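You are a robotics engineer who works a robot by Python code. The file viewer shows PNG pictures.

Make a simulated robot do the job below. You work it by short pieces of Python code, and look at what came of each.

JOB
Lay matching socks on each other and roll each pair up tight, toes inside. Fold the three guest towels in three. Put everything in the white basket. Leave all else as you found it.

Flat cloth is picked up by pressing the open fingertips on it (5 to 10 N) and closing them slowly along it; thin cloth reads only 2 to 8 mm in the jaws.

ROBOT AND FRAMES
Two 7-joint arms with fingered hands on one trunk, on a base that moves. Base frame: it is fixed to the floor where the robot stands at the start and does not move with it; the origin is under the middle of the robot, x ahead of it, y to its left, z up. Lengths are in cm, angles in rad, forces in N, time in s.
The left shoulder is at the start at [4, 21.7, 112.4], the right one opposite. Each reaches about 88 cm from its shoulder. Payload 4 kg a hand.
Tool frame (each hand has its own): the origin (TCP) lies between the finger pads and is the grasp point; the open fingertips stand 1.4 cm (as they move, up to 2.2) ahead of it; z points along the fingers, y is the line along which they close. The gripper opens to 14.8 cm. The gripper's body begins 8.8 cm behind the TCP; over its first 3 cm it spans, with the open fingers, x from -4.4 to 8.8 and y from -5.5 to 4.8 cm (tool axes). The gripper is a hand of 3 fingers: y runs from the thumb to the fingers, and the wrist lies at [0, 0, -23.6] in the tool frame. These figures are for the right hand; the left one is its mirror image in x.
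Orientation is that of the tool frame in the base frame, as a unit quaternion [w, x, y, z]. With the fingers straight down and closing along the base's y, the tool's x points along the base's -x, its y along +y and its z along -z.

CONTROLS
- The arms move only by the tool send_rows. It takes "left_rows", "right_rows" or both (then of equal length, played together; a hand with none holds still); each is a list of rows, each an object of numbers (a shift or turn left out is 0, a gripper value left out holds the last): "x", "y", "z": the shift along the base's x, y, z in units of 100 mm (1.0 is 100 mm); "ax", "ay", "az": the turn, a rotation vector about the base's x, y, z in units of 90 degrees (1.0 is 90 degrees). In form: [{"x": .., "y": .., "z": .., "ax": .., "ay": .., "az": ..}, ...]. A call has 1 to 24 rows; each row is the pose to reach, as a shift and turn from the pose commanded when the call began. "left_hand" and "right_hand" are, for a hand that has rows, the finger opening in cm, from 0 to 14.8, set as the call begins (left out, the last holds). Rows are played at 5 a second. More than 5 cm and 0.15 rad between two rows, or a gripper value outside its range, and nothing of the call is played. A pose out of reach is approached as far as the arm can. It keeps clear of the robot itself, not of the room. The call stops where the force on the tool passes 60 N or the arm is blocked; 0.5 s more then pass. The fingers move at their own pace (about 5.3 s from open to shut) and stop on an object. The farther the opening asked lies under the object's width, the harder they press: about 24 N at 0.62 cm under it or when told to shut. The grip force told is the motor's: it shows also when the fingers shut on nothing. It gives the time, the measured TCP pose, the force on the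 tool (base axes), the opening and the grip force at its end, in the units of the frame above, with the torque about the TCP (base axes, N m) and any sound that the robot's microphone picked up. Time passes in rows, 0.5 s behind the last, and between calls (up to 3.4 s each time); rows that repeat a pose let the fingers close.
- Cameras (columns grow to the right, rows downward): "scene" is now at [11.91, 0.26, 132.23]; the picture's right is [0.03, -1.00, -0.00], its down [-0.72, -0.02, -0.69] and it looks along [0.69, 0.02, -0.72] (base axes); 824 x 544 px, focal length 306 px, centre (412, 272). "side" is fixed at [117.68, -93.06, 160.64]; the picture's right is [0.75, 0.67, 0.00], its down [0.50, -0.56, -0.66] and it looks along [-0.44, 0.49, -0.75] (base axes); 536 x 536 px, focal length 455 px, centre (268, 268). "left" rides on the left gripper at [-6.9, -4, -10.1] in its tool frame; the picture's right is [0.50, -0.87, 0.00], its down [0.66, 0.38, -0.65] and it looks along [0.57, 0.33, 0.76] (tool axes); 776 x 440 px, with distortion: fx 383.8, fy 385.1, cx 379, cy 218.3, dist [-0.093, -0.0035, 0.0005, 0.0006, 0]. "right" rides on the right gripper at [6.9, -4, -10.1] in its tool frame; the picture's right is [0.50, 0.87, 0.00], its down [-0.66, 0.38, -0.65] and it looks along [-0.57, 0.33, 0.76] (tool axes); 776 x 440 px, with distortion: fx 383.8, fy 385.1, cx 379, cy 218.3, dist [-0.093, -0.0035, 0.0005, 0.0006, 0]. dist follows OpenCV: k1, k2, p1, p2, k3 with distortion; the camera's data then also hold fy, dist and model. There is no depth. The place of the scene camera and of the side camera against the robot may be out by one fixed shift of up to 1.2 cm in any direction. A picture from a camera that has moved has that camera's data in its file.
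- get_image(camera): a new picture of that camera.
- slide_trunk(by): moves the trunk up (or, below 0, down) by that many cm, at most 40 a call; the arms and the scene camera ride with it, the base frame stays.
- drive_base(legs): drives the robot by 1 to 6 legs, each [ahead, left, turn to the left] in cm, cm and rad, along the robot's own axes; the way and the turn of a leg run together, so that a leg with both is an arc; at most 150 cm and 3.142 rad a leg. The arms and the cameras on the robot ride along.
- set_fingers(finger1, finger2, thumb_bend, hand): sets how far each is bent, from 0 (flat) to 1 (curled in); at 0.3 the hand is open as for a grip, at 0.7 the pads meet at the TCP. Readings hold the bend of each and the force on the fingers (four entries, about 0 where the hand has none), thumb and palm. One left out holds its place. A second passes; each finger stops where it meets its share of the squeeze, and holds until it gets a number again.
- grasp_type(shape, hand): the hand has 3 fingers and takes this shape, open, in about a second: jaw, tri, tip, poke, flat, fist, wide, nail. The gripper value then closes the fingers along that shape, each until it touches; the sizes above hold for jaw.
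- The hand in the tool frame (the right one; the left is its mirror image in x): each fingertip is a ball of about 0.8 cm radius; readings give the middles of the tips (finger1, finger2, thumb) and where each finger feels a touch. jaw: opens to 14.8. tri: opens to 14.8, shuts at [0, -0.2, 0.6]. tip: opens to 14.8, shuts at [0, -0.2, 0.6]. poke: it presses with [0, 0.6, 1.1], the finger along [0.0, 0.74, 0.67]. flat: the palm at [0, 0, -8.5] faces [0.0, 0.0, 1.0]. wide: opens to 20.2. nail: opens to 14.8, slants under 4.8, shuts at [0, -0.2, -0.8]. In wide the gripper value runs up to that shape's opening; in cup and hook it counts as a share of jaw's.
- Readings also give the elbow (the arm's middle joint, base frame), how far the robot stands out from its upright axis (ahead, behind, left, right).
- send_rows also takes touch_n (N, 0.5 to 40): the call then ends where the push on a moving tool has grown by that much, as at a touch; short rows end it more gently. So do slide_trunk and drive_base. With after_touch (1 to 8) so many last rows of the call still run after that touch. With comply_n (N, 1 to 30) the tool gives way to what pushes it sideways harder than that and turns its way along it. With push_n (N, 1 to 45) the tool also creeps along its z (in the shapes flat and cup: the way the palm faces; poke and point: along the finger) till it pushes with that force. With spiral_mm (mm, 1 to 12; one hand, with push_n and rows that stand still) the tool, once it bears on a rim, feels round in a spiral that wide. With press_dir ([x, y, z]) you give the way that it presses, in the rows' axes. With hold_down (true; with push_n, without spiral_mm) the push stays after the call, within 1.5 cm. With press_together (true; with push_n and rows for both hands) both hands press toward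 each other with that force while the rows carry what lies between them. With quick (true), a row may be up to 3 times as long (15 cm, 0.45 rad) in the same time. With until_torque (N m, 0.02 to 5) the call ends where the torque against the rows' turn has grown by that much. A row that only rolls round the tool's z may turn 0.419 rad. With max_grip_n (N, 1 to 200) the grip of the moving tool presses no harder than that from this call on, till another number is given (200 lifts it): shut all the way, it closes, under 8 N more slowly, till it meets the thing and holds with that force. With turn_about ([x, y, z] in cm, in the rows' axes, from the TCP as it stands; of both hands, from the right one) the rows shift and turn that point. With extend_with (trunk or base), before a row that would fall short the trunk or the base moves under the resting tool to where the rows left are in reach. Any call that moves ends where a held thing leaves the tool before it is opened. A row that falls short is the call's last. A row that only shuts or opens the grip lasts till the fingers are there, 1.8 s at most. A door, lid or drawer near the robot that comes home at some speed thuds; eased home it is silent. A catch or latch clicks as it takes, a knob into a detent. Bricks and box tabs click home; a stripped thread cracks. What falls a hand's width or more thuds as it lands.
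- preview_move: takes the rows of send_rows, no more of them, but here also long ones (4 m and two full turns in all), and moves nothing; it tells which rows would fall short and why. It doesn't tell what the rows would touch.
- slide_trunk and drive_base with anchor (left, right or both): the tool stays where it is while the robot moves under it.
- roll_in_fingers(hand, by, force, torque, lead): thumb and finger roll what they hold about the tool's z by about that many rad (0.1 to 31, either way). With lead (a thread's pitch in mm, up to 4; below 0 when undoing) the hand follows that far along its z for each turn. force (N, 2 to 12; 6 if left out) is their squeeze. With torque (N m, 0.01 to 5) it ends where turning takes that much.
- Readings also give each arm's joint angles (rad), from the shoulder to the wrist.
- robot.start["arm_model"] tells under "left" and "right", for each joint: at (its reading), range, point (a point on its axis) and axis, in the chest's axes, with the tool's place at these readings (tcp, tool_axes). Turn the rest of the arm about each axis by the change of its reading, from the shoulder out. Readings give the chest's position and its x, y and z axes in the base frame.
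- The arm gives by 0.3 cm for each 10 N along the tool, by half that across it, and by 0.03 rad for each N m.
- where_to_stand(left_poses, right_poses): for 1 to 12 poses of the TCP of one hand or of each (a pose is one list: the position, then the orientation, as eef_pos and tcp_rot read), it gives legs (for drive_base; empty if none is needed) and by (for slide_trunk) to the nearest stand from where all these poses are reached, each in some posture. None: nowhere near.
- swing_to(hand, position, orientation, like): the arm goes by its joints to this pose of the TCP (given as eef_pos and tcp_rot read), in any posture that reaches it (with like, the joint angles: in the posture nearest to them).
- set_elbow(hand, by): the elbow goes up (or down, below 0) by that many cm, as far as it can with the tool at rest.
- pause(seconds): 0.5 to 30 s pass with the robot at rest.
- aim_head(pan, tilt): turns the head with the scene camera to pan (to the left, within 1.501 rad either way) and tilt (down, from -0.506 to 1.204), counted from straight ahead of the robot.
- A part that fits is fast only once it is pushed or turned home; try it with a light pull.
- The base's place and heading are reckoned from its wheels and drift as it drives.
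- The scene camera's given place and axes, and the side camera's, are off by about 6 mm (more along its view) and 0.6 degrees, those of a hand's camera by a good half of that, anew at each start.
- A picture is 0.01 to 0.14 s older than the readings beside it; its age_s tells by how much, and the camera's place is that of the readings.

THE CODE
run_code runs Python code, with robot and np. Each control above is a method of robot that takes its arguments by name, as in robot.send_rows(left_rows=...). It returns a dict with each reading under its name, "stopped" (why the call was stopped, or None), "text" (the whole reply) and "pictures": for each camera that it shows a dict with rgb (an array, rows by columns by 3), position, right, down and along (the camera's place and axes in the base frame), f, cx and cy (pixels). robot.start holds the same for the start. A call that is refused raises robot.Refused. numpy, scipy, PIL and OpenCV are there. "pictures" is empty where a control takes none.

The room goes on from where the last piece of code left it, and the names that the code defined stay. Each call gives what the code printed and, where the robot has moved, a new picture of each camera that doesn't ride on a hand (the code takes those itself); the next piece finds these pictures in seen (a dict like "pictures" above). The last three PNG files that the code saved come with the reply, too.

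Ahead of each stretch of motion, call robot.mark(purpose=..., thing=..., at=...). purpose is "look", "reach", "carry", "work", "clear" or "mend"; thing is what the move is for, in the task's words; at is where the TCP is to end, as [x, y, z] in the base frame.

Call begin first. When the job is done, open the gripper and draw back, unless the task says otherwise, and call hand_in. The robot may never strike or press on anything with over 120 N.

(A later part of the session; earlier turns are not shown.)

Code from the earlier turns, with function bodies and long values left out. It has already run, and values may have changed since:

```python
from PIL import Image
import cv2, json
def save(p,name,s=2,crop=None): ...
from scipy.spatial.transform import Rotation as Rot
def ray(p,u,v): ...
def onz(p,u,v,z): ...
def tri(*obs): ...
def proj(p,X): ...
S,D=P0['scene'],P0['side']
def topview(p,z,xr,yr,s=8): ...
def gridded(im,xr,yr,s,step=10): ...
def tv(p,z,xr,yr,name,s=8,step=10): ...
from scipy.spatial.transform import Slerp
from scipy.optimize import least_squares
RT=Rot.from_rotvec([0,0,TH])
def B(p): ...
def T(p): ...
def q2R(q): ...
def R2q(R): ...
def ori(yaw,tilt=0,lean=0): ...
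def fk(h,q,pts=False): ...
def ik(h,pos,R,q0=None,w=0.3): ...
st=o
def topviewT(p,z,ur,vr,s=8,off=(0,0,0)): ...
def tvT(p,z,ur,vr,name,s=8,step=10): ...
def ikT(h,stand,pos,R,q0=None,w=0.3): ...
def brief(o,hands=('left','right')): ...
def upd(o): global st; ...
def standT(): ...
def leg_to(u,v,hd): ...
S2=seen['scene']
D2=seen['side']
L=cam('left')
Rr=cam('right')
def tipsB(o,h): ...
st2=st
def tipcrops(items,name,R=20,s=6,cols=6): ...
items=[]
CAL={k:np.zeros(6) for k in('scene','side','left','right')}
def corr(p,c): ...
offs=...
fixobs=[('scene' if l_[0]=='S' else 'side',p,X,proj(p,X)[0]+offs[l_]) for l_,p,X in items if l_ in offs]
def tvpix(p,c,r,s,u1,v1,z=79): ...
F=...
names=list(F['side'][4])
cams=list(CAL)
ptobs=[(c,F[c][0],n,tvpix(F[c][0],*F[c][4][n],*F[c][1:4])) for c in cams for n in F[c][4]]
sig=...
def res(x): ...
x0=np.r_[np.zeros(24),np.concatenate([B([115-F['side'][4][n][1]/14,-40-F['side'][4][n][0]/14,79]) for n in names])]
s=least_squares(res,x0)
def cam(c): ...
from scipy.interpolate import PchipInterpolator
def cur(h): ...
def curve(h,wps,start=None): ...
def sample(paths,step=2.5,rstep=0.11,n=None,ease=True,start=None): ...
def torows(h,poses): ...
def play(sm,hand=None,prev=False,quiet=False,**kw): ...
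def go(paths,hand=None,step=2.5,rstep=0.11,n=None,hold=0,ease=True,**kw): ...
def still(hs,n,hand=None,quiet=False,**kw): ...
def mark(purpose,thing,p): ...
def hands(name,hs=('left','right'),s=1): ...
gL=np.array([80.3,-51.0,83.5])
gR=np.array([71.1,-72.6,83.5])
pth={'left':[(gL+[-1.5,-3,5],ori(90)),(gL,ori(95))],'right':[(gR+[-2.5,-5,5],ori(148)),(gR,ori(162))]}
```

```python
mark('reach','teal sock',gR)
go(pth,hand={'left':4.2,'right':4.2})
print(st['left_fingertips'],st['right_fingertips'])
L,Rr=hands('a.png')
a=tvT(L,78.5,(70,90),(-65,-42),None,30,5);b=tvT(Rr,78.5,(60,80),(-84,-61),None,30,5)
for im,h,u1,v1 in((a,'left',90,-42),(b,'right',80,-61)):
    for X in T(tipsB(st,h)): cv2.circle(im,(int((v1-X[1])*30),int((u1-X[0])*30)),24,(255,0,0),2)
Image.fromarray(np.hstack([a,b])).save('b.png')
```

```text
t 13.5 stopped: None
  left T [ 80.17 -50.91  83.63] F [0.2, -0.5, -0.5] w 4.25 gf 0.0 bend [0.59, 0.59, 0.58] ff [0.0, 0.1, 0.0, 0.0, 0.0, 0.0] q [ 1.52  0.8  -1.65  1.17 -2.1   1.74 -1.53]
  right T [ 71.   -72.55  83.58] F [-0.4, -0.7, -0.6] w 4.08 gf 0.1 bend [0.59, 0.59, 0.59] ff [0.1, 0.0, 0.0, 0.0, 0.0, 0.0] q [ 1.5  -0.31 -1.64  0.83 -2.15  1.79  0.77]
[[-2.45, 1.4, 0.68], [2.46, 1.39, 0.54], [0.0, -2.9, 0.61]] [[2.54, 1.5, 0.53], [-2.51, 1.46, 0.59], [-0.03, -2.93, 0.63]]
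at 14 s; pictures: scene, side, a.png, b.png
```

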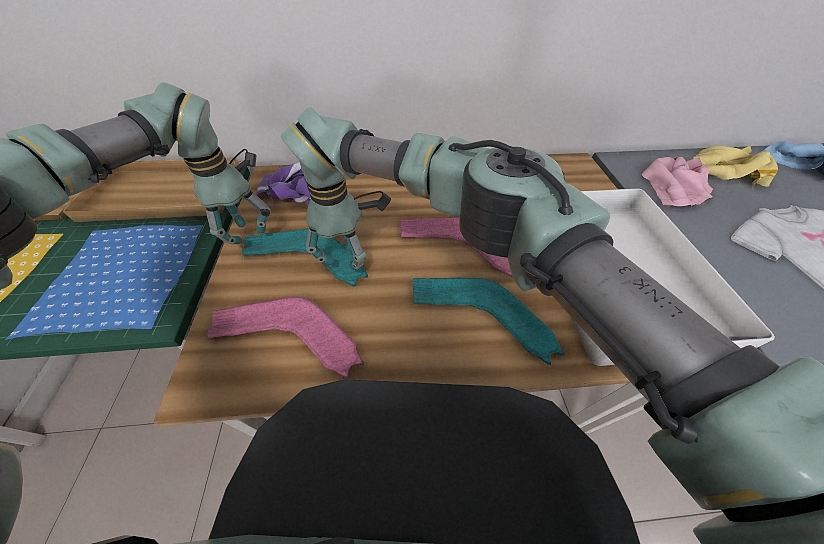

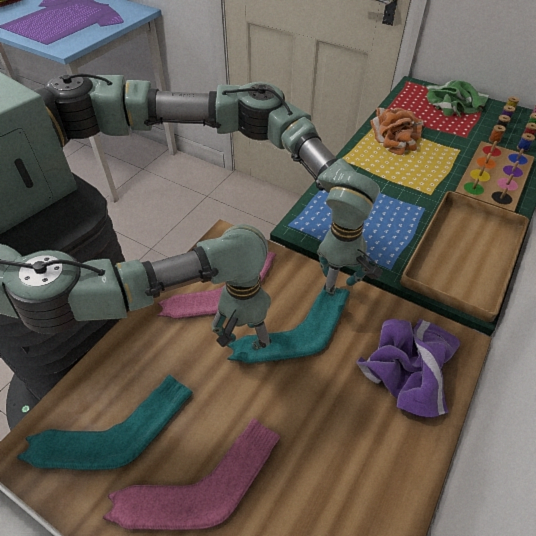

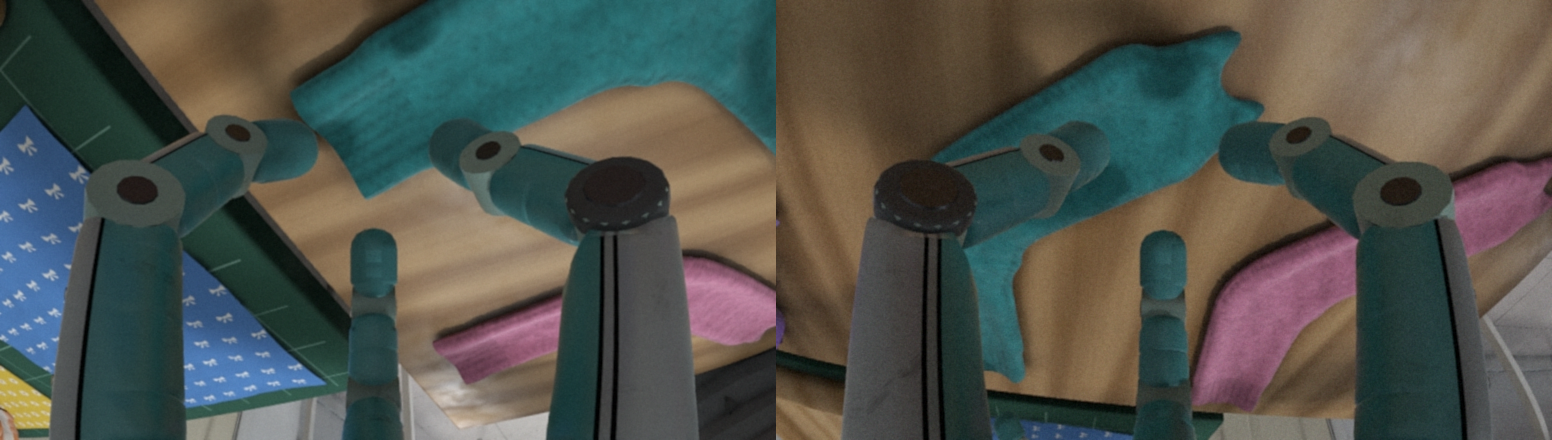

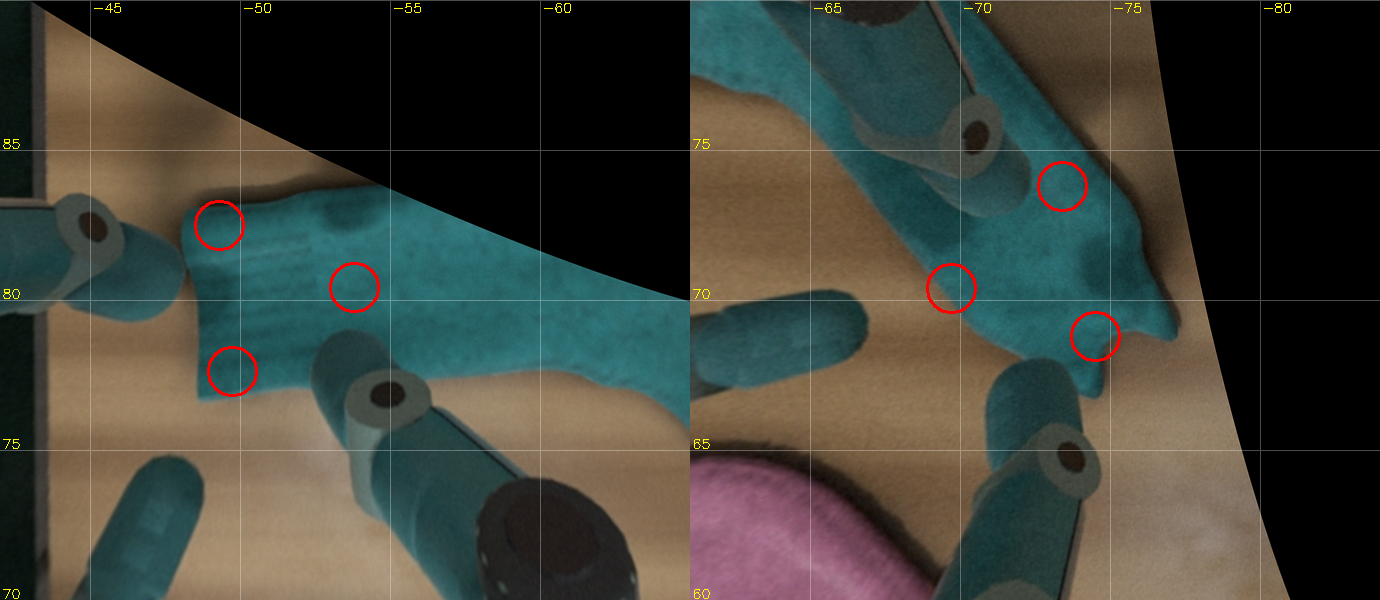

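```python
Lh,Rh,sth=L,Rr,st
gL=np.array([80.1,-50.9,78.9]);gR=np.array([71.35,-72.85,78.9])
mark('reach','teal sock',gR)
go({'left':[(gL+[0,0,2],ori(95)),(gL,ori(95))],'right':[(gR+[0,0,2],ori(162)),(gR,ori(162))]},step=0.45,ease=False,touch_n=4)
print(st['text'][:300])
L,Rr=hands('a.png')
```

```text
t 16.4 stopped: stopped in row 11 (left hand): the force on the tool changed by as much as was asked; the commanded pose now lies on the row's line, as far along as the tool got
  left T [ 80.17 -50.95  79.69] F [0.1, -0.5, 2.1] w 4.28 gf 0.2 bend [0.59, 0.59, 0.58] ff [0.1, 0.0, 0.0, 0.0, 0.0, 0.0] q [ 1.44  0.79 -1.64  1.13 -2.09  1.66 -1.5 ]
  right T [ 71.4  -72.8   79.65] F [-0.2, -0.9, 1.0] w 4.22 gf 0.1 bend [0.59, 0.59, 0.59] ff [0.0, 0.0, 0.1, 0.0, 0.0, 0.0] q [ 1.43 -0.33 -1.66  0.76 -2.16  1.72  0.75]
clock: 16.4
left_eef_pos: [88.1, -35.51, 79.69]
left_tcp_rot: [0.0, -0.135, 0.991, -0.001]
left_contact_force: [0.1, -0.5, 2.1]
left_ft_torque: [0.11, 0.04, 0.01]
left_grip_width: 4.28
left_finger_force: 0.2
left_shape: jaw
left_bend: [0.59, 0.59, 0.58]
left_finger forces: [0.1, 0.0, 0.0, 0.0, 0.0,
at 16 s; pictures: scene, side, a.png
```

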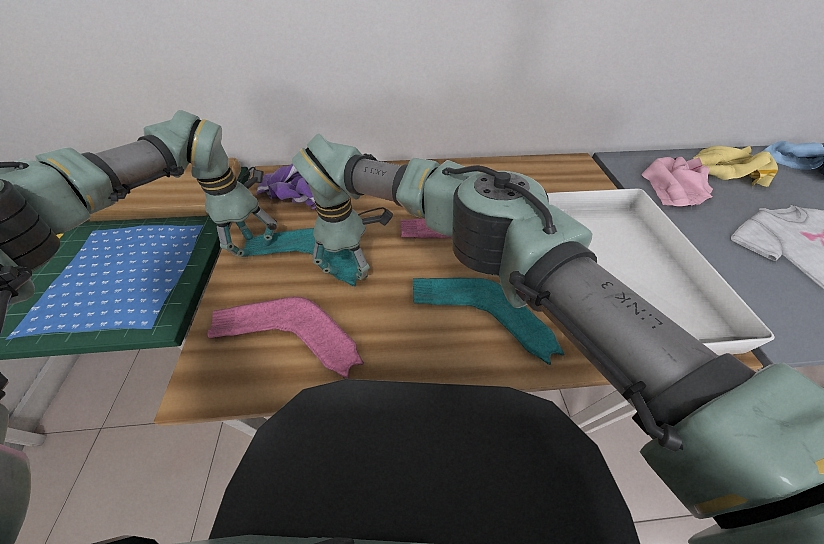

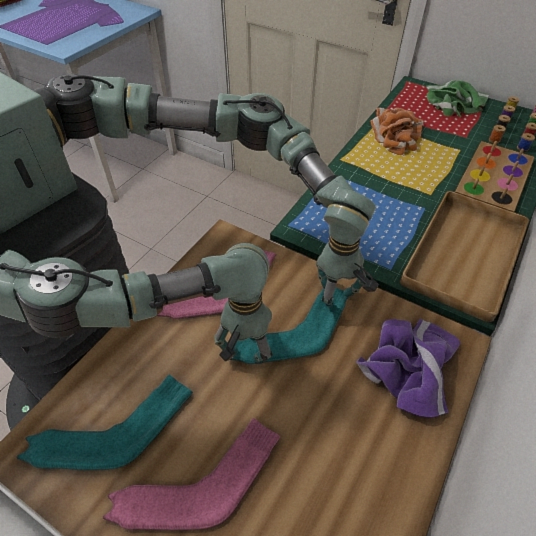

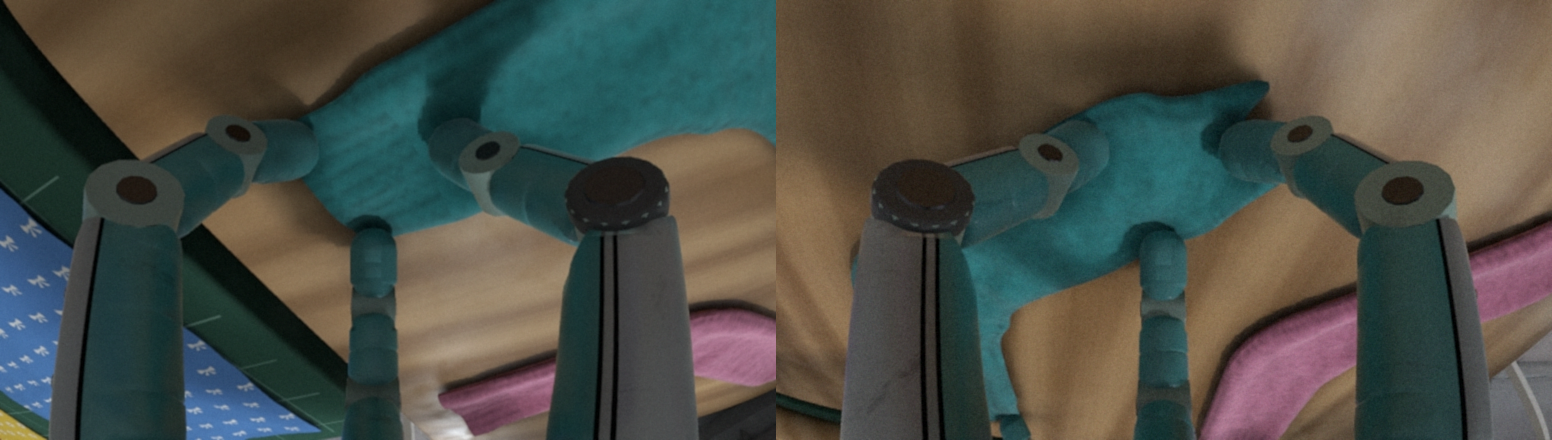

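```python
mark('reach','teal sock',gR)
still(('left','right'),4,push_n=6)
still(('left','right'),11,hand={'left':0,'right':0},push_n=6,max_grip_n=15)
print(st['left_fingertips'],st['right_fingertips'])
L,Rr=hands('a.png')
```

```text
t 17.6 stopped: None
  left T [ 80.14 -50.97  79.68] F [0.2, -0.3, 5.4] w 4.25 gf 0.0 bend [0.59, 0.59, 0.58] ff [0.0, 0.0, 0.1, 0.0, 0.0, 0.1] q [ 1.44  0.79 -1.63  1.13 -2.09  1.66 -1.5 ]
  right T [ 71.39 -72.83  79.58] F [-0.4, -0.8, 6.9] w 4.28 gf 0.2 bend [0.59, 0.59, 0.58] ff [0.0, 0.1, 0.1, 0.0, 0.0, 0.1] q [ 1.43 -0.33 -1.66  0.75 -2.16  1.72  0.75]
t 22.2 stopped: None
  left T [ 80.13 -51.09  79.73] F [0.4, -2.0, 6.0] w 0.0 gf 15.1 bend [0.69, 0.68, 0.7] ff [0.0, 0.1, 0.1, 0.0, 0.1, 0.0] q [ 1.44  0.79 -1.63  1.13 -2.09  1.66 -1.5 ]
  right T [ 71.4  -72.76  79.68] F [0.8, 1.3, 6.1] w 0.03 gf 15.0 bend [0.69, 0.68, 0.7] ff [0.0, 0.0, 0.0, 0.1, 0.0, 0.0] q [ 1.43 -0.34 -1.67  0.74 -2.16  1.72  0.74]
[[-0.75, 0.51, 0.75], [0.87, 0.62, 0.55], [0.0, -0.81, 0.61]] [[0.89, 0.65, 0.71], [-0.95, 0.67, 0.78], [-0.01, -0.93, 0.69]]
at 22 s; pictures: scene, side, a.png
```

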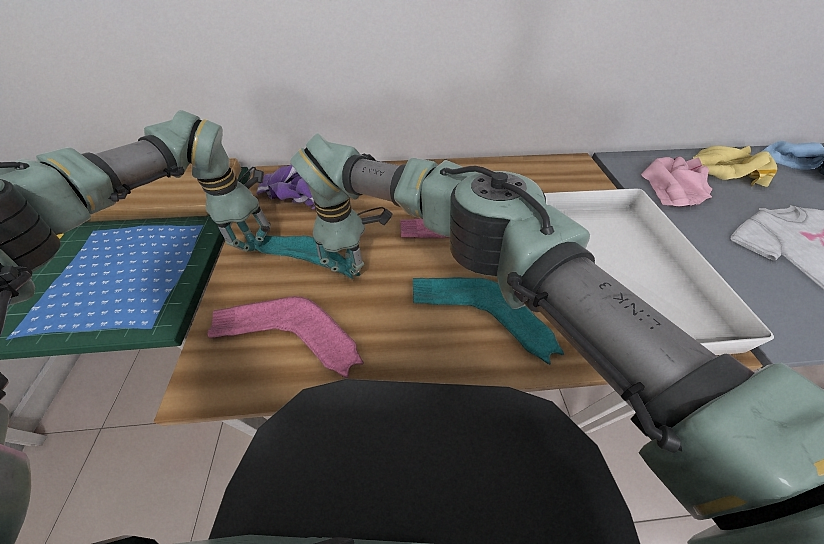

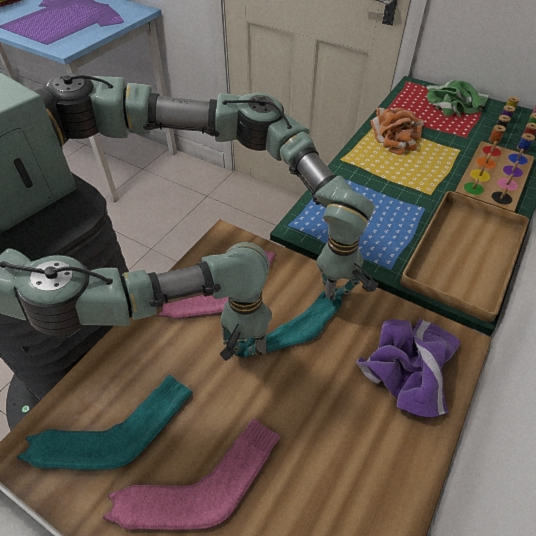

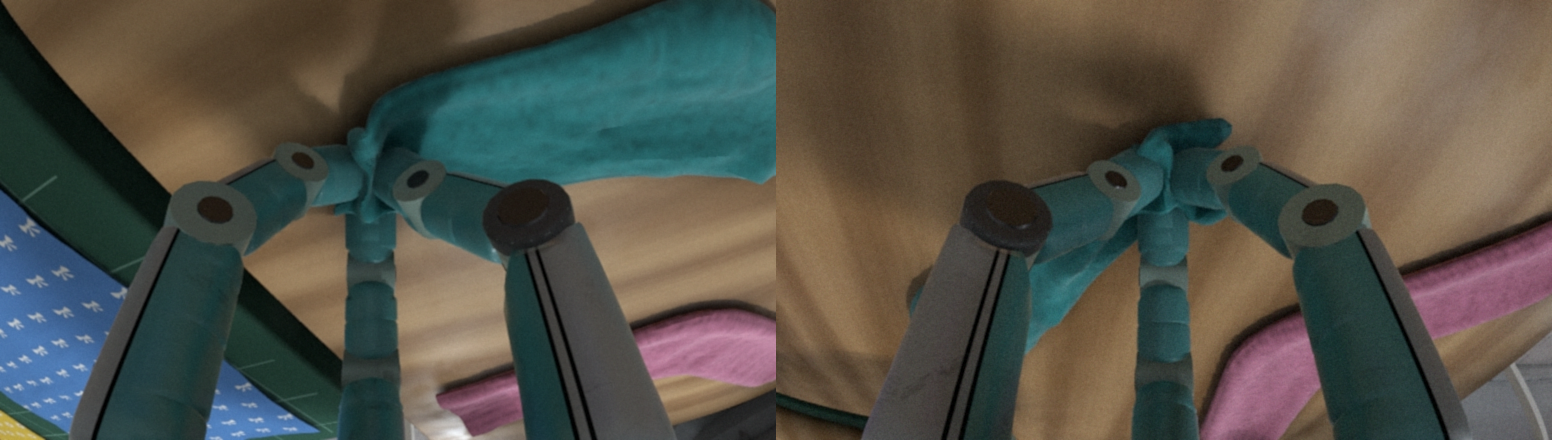

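```python
dL=np.array([64.2,-90.45,80.4]);dR=np.array([52.4,-107.4,80.4]);nh=np.array([0.82,-0.57,0])
pL,_=cur('left');pR,_=cur('right');c=(pR-pL)/np.linalg.norm(pR-pL)
up=np.array([0,0,1.])
pth={'left':[(pL+c*1.2+up*4,ori(95)),(pL+c*1.4+[-2,-5,11],ori(93.5)),(dL+nh*5+up*10.5,ori(85))],
     'right':[(pR-c*1.0+up*4,ori(162)),(pR-c*1.2+[-2.3,-4.7,11],ori(160.5)),(dR+nh*5+up*10.5,ori(152))]}
mark('carry','teal sock',dR+nh*5+up*10.5)
go(pth,step=2.6)
L,Rr=hands('a.png')
save(cam('side'),'b.png',4,crop=(0,270,260,536))
```

```text
t 27.7 stopped: None
  left T [ 68.25 -93.22  90.57] F [0.2, -0.7, 0.0] w 0.0 gf 14.8 bend [0.69, 0.68, 0.7] ff [0.0, 0.1, 0.0, 0.1, 0.0, 0.0] q [ 1.62  0.07 -1.58  1.33 -2.14  1.92 -0.89]
  right T [  56.48 -110.37   90.58] F [-0.5, -0.2, 0.0] w 0.0 gf 15.2 bend [0.69, 0.68, 0.7] ff [0.1, 0.0, 0.0, 0.0, 0.0, 0.0] q [ 1.65  0.87 -1.6   2.07 -2.13  1.91  0.94]
at 28 s; pictures: scene, side, a.png, b.png
```

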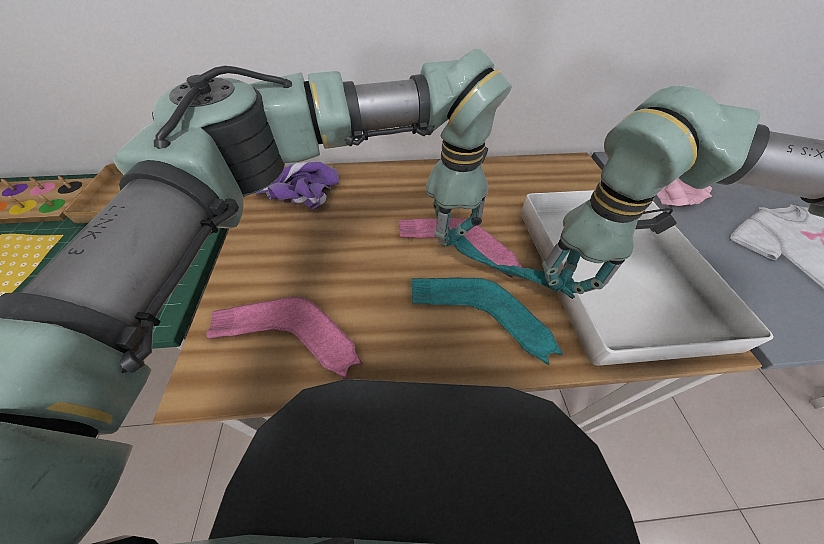

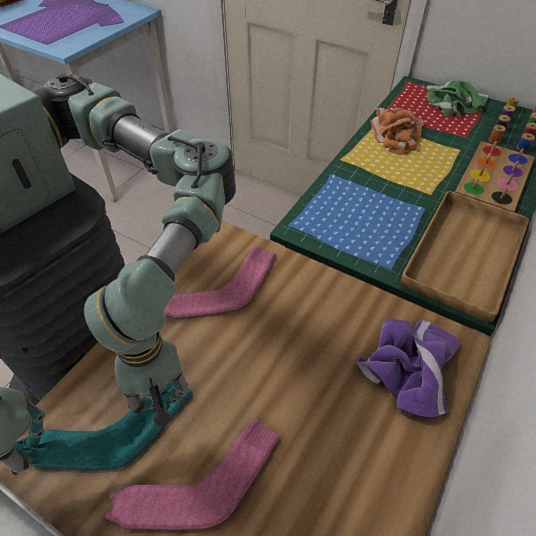

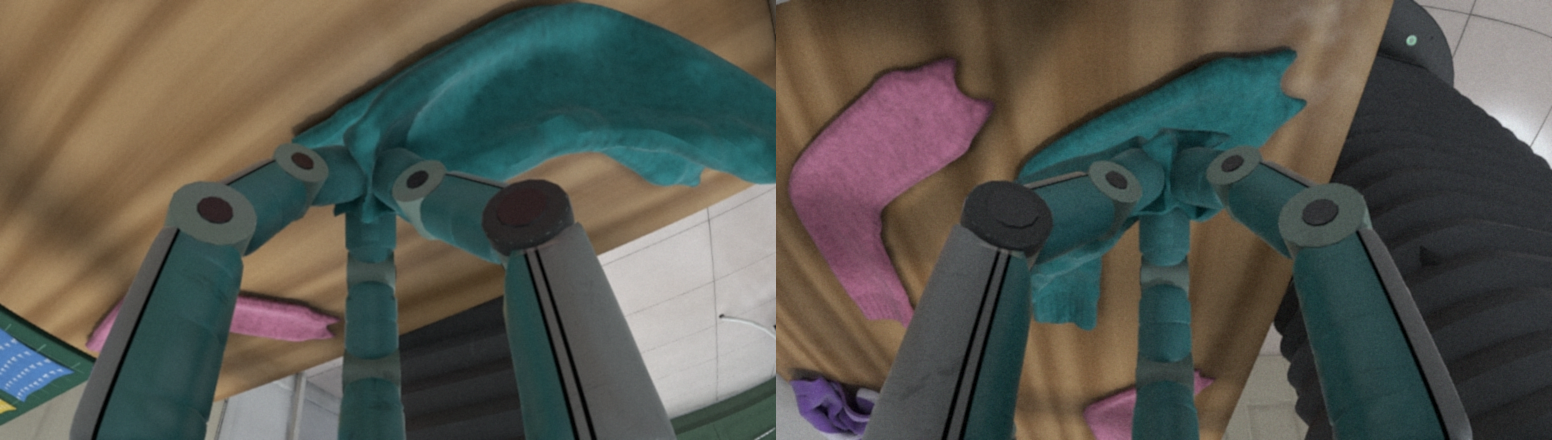

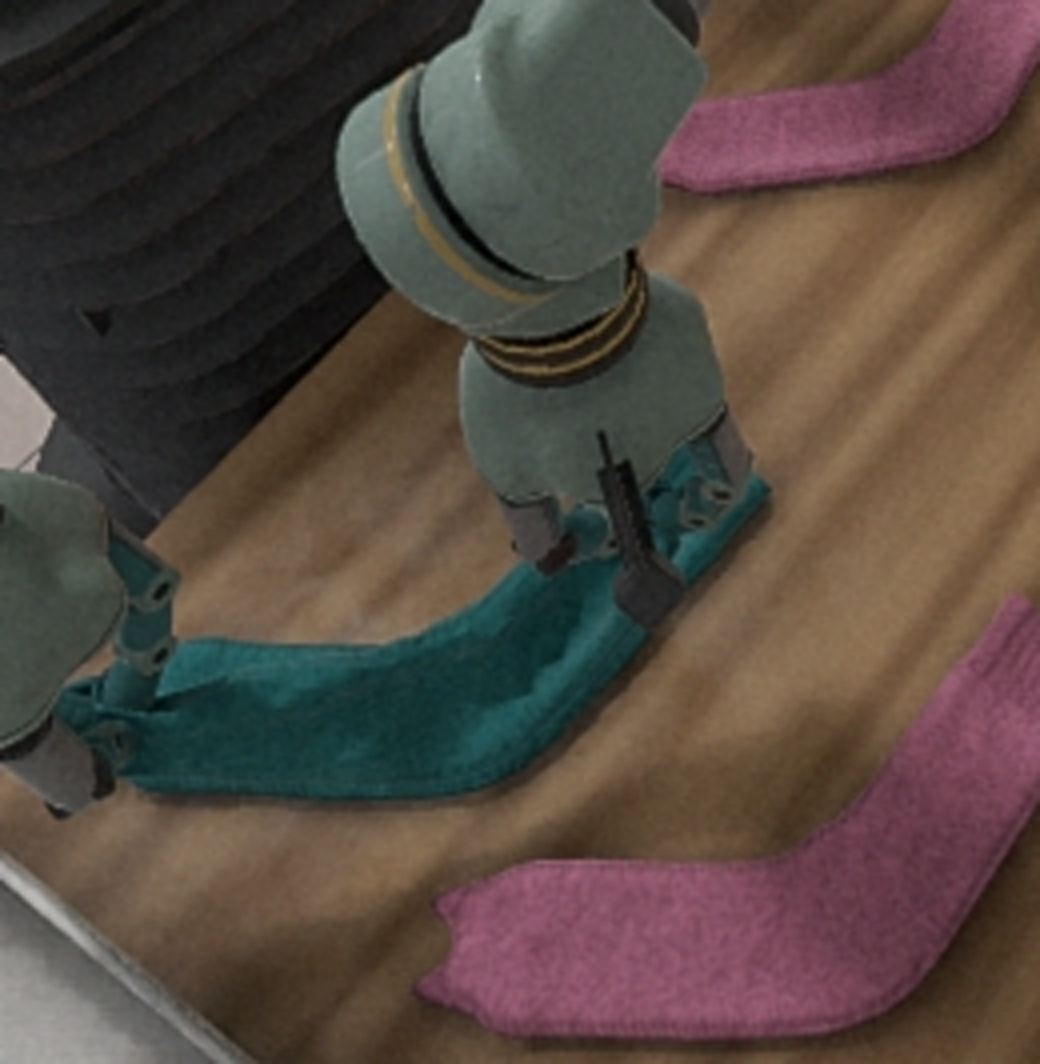

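```python
pth={h:[(d+nh*3.4+up*5,None),(d+nh*1.7+up*2.2,None),(d+up*0.5,None)] for h,d in(('left',dL),('right',dR))}
mark('carry','teal sock',dR)
go(pth,step=1.3)
L,Rr=hands('a.png')
def views(name,ur,vr,z=79.2,s=22,cs=('side','scene')):
    Image.fromarray(np.hstack([tvT(cam(c),z,ur,vr,None,s,5) for c in cs])).save(name)
views('b.png',(42,72),(-116,-81))
```

```text
t 30.6 stopped: None
  left T [ 64.21 -90.41  80.88] F [0.7, -0.7, 0.0] w 0.0 gf 15.5 bend [0.69, 0.68, 0.7] ff [0.0, 0.1, 0.0, 0.0, 0.0, 0.1] q [ 1.42  0.17 -1.62  1.56 -2.29  1.81 -0.7 ]
  right T [  52.38 -107.39   80.88] F [0.6, -0.6, -0.3] w 0.0 gf 14.7 bend [0.69, 0.68, 0.7] ff [0.1, 0.0, 0.1, 0.1, 0.1, 0.0] q [ 1.4   0.84 -1.66  2.2  -2.33  1.77  1.18]
at 31 s; pictures: scene, side, a.png, b.png
```

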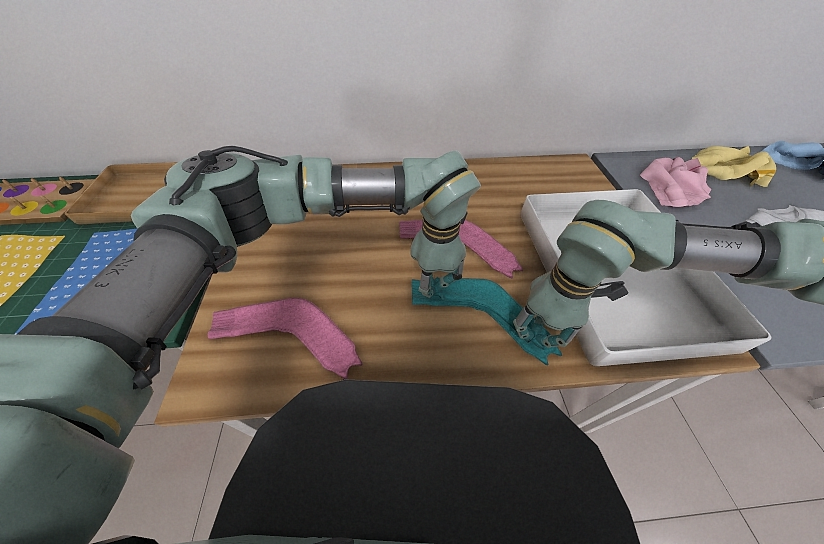

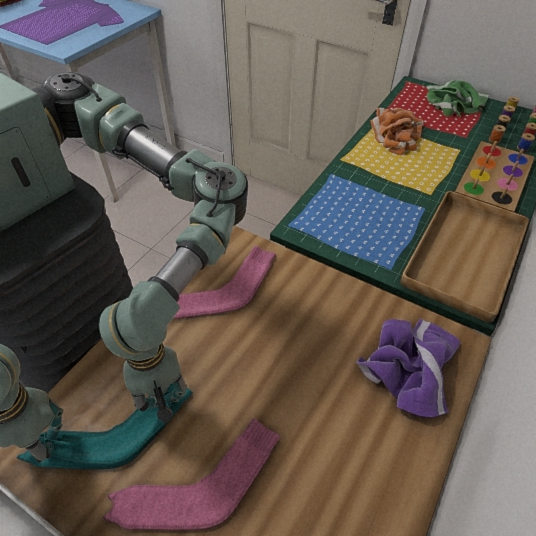

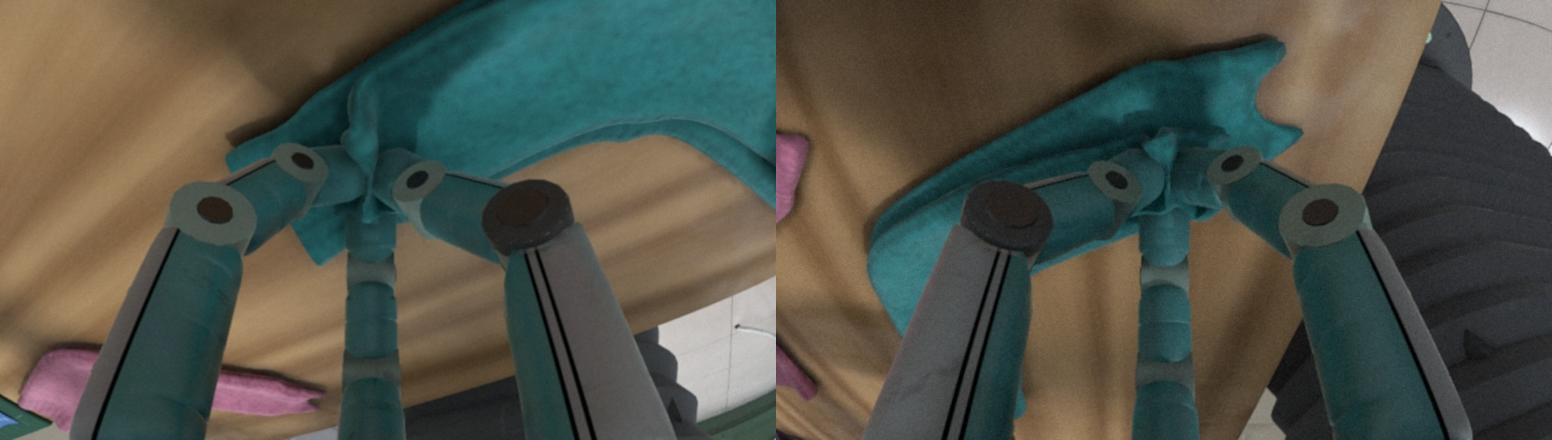

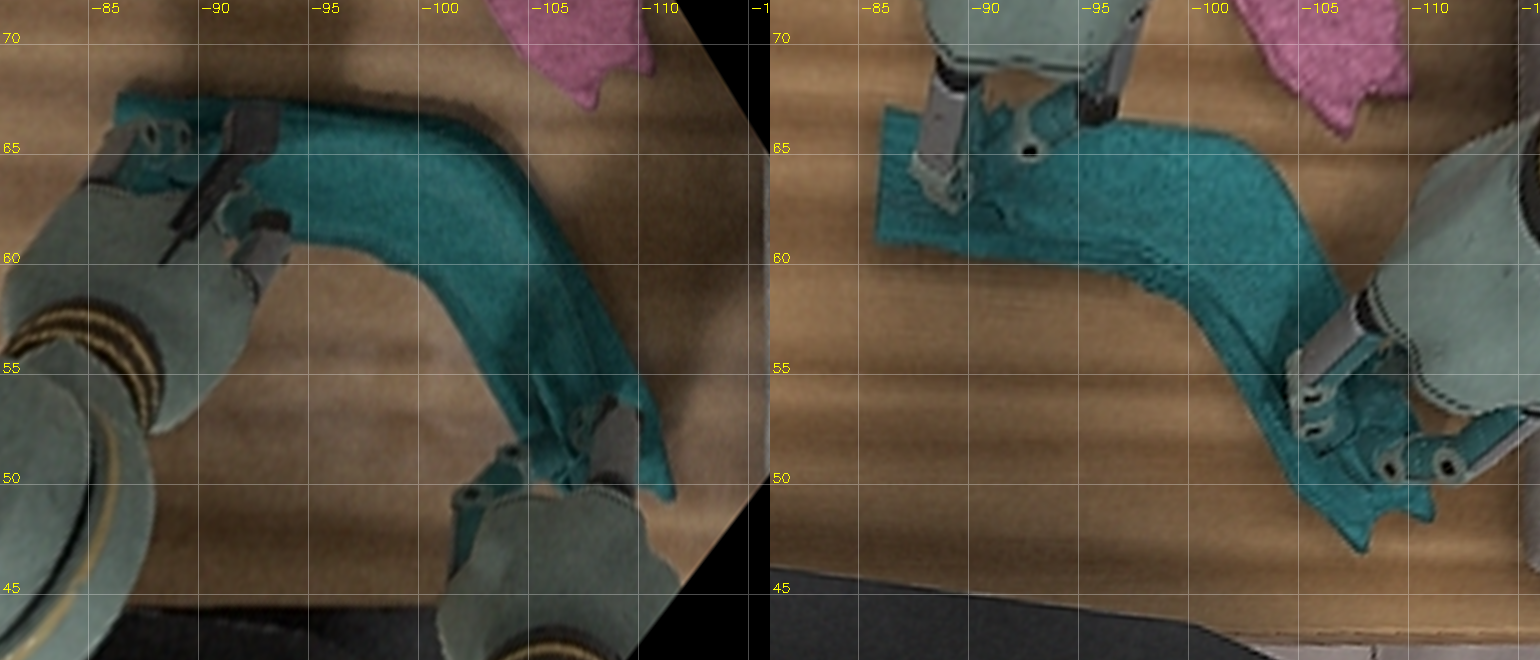

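```python
mark('clear','teal sock',dR+up*3)
eL=np.array([np.cos(np.radians(85)),np.sin(np.radians(85)),0]);eR=-np.array([np.cos(np.radians(32)),np.sin(np.radians(32)),0])
sm={h:[(d+e*k*f+up*z,cur(h)[1]) for f,z in [(0,.3),(.1,.2),(.25,.15),(.4,.15),(.55,.15),(.7,.15),(.85,.15),(1,.2),(1,.5),(1,1.3),(1,2.5),(1,3.6)]] for h,d,e,k in(('left',dL,eL,1.8),('right',dR,eR,0.9))}
play(sm,hand={'left':4.2,'right':4.2})
L,Rr=hands('a.png')
views('b.png',(42,72),(-116,-81))
```

```text
t 34.0 stopped: None
  left T [ 64.35 -88.62  84.03] F [0.3, -0.9, -0.8] w 4.25 gf 0.1 bend [0.59, 0.58, 0.58] ff [0.1, 0.1, 0.0, 0.1, 0.0, 0.0] q [ 1.48  0.22 -1.6   1.62 -2.25  1.84 -0.71]
  right T [  51.57 -107.87   83.98] F [0.4, 0.1, -0.4] w 4.28 gf 0.0 bend [0.59, 0.59, 0.58] ff [0.0, 0.0, 0.0, 0.0, 0.1, 0.0] q [ 1.47  0.87 -1.62  2.25 -2.28  1.83  1.17]
at 34 s; pictures: scene, side, a.png, b.png
```

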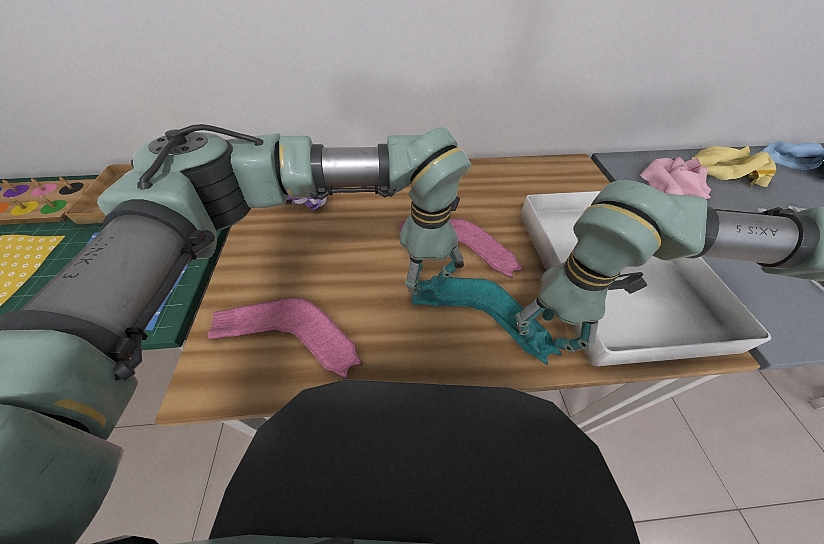

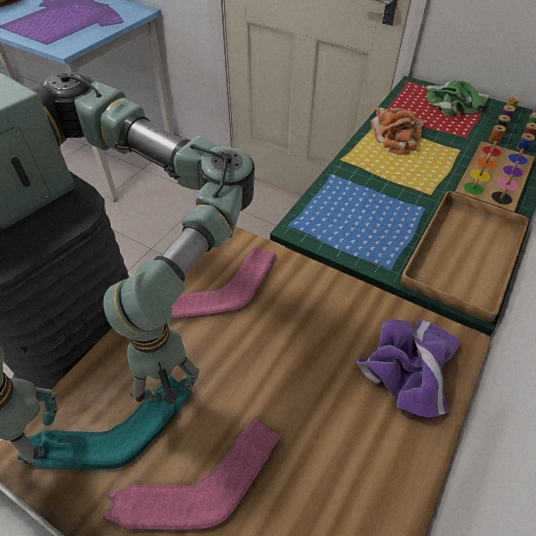

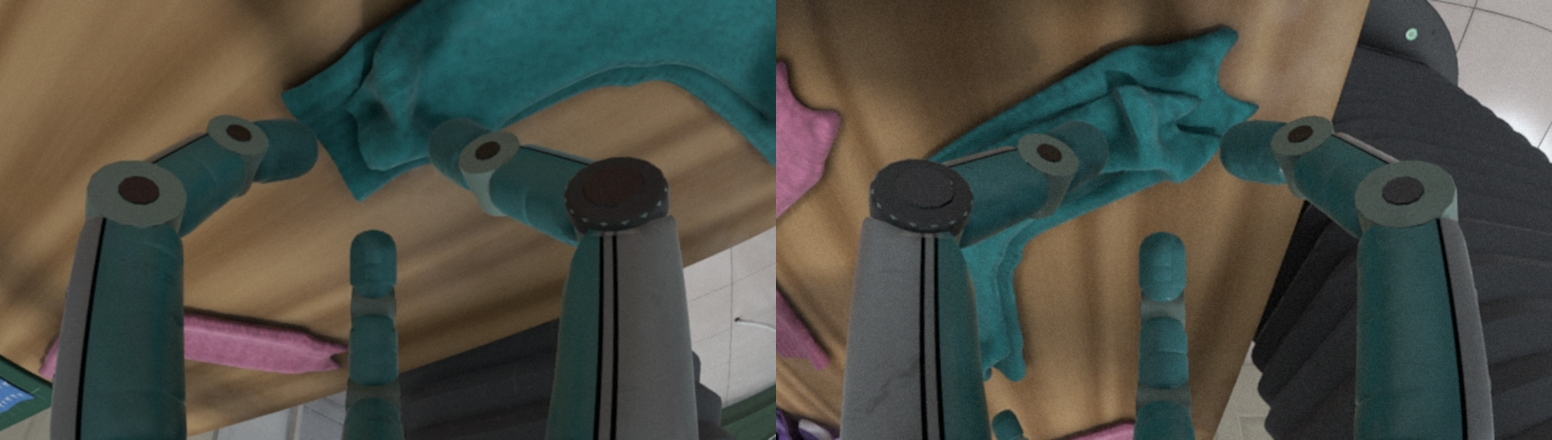

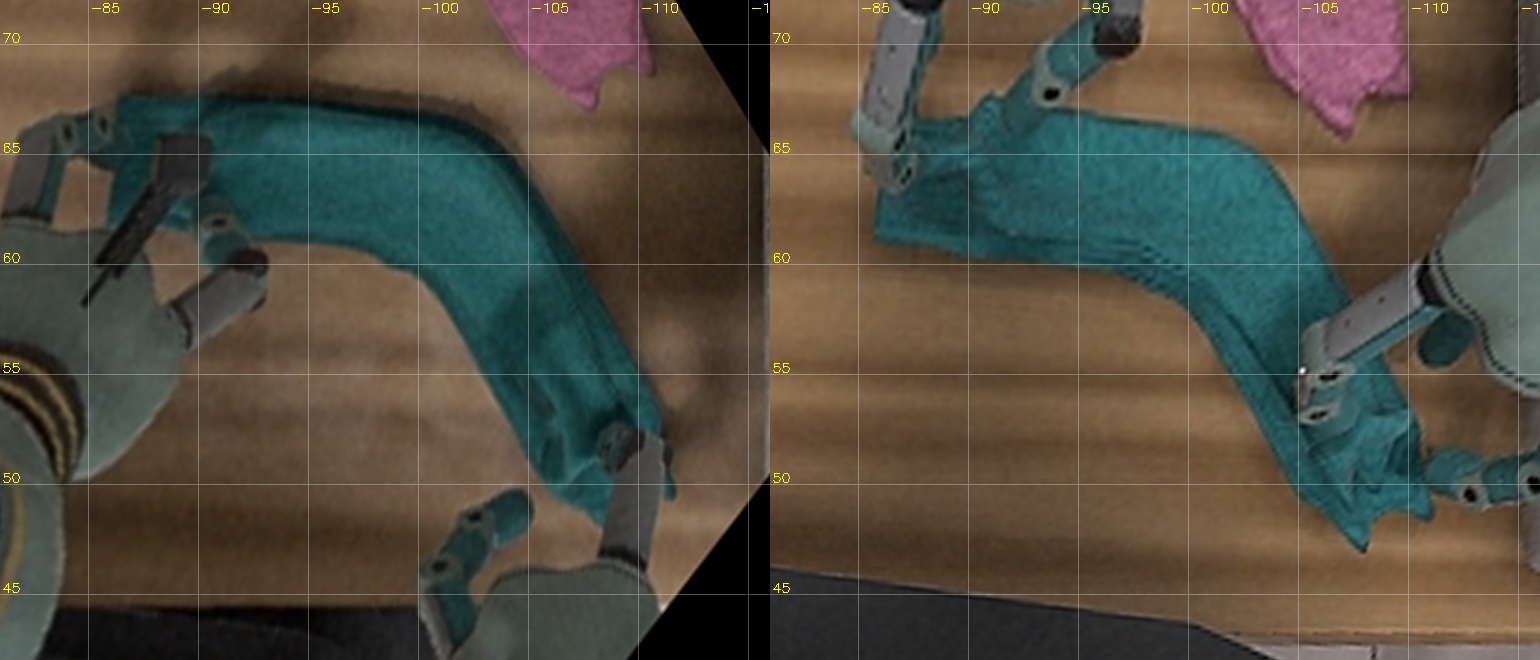

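```python
save(L,'a.png',4,crop=(230,0,580,240));save(Rr,'b.png',4,crop=(200,0,550,240))
a=tvT(L,79.2,(58,72),(-99,-83),None,45,2);b=tvT(Rr,79.2,(45,59),(-115,-99),None,45,2)
Image.fromarray(np.hstack([a,b])).save('c.png')
```

```text
at 34 s; pictures: a.png, b.png, c.png
```

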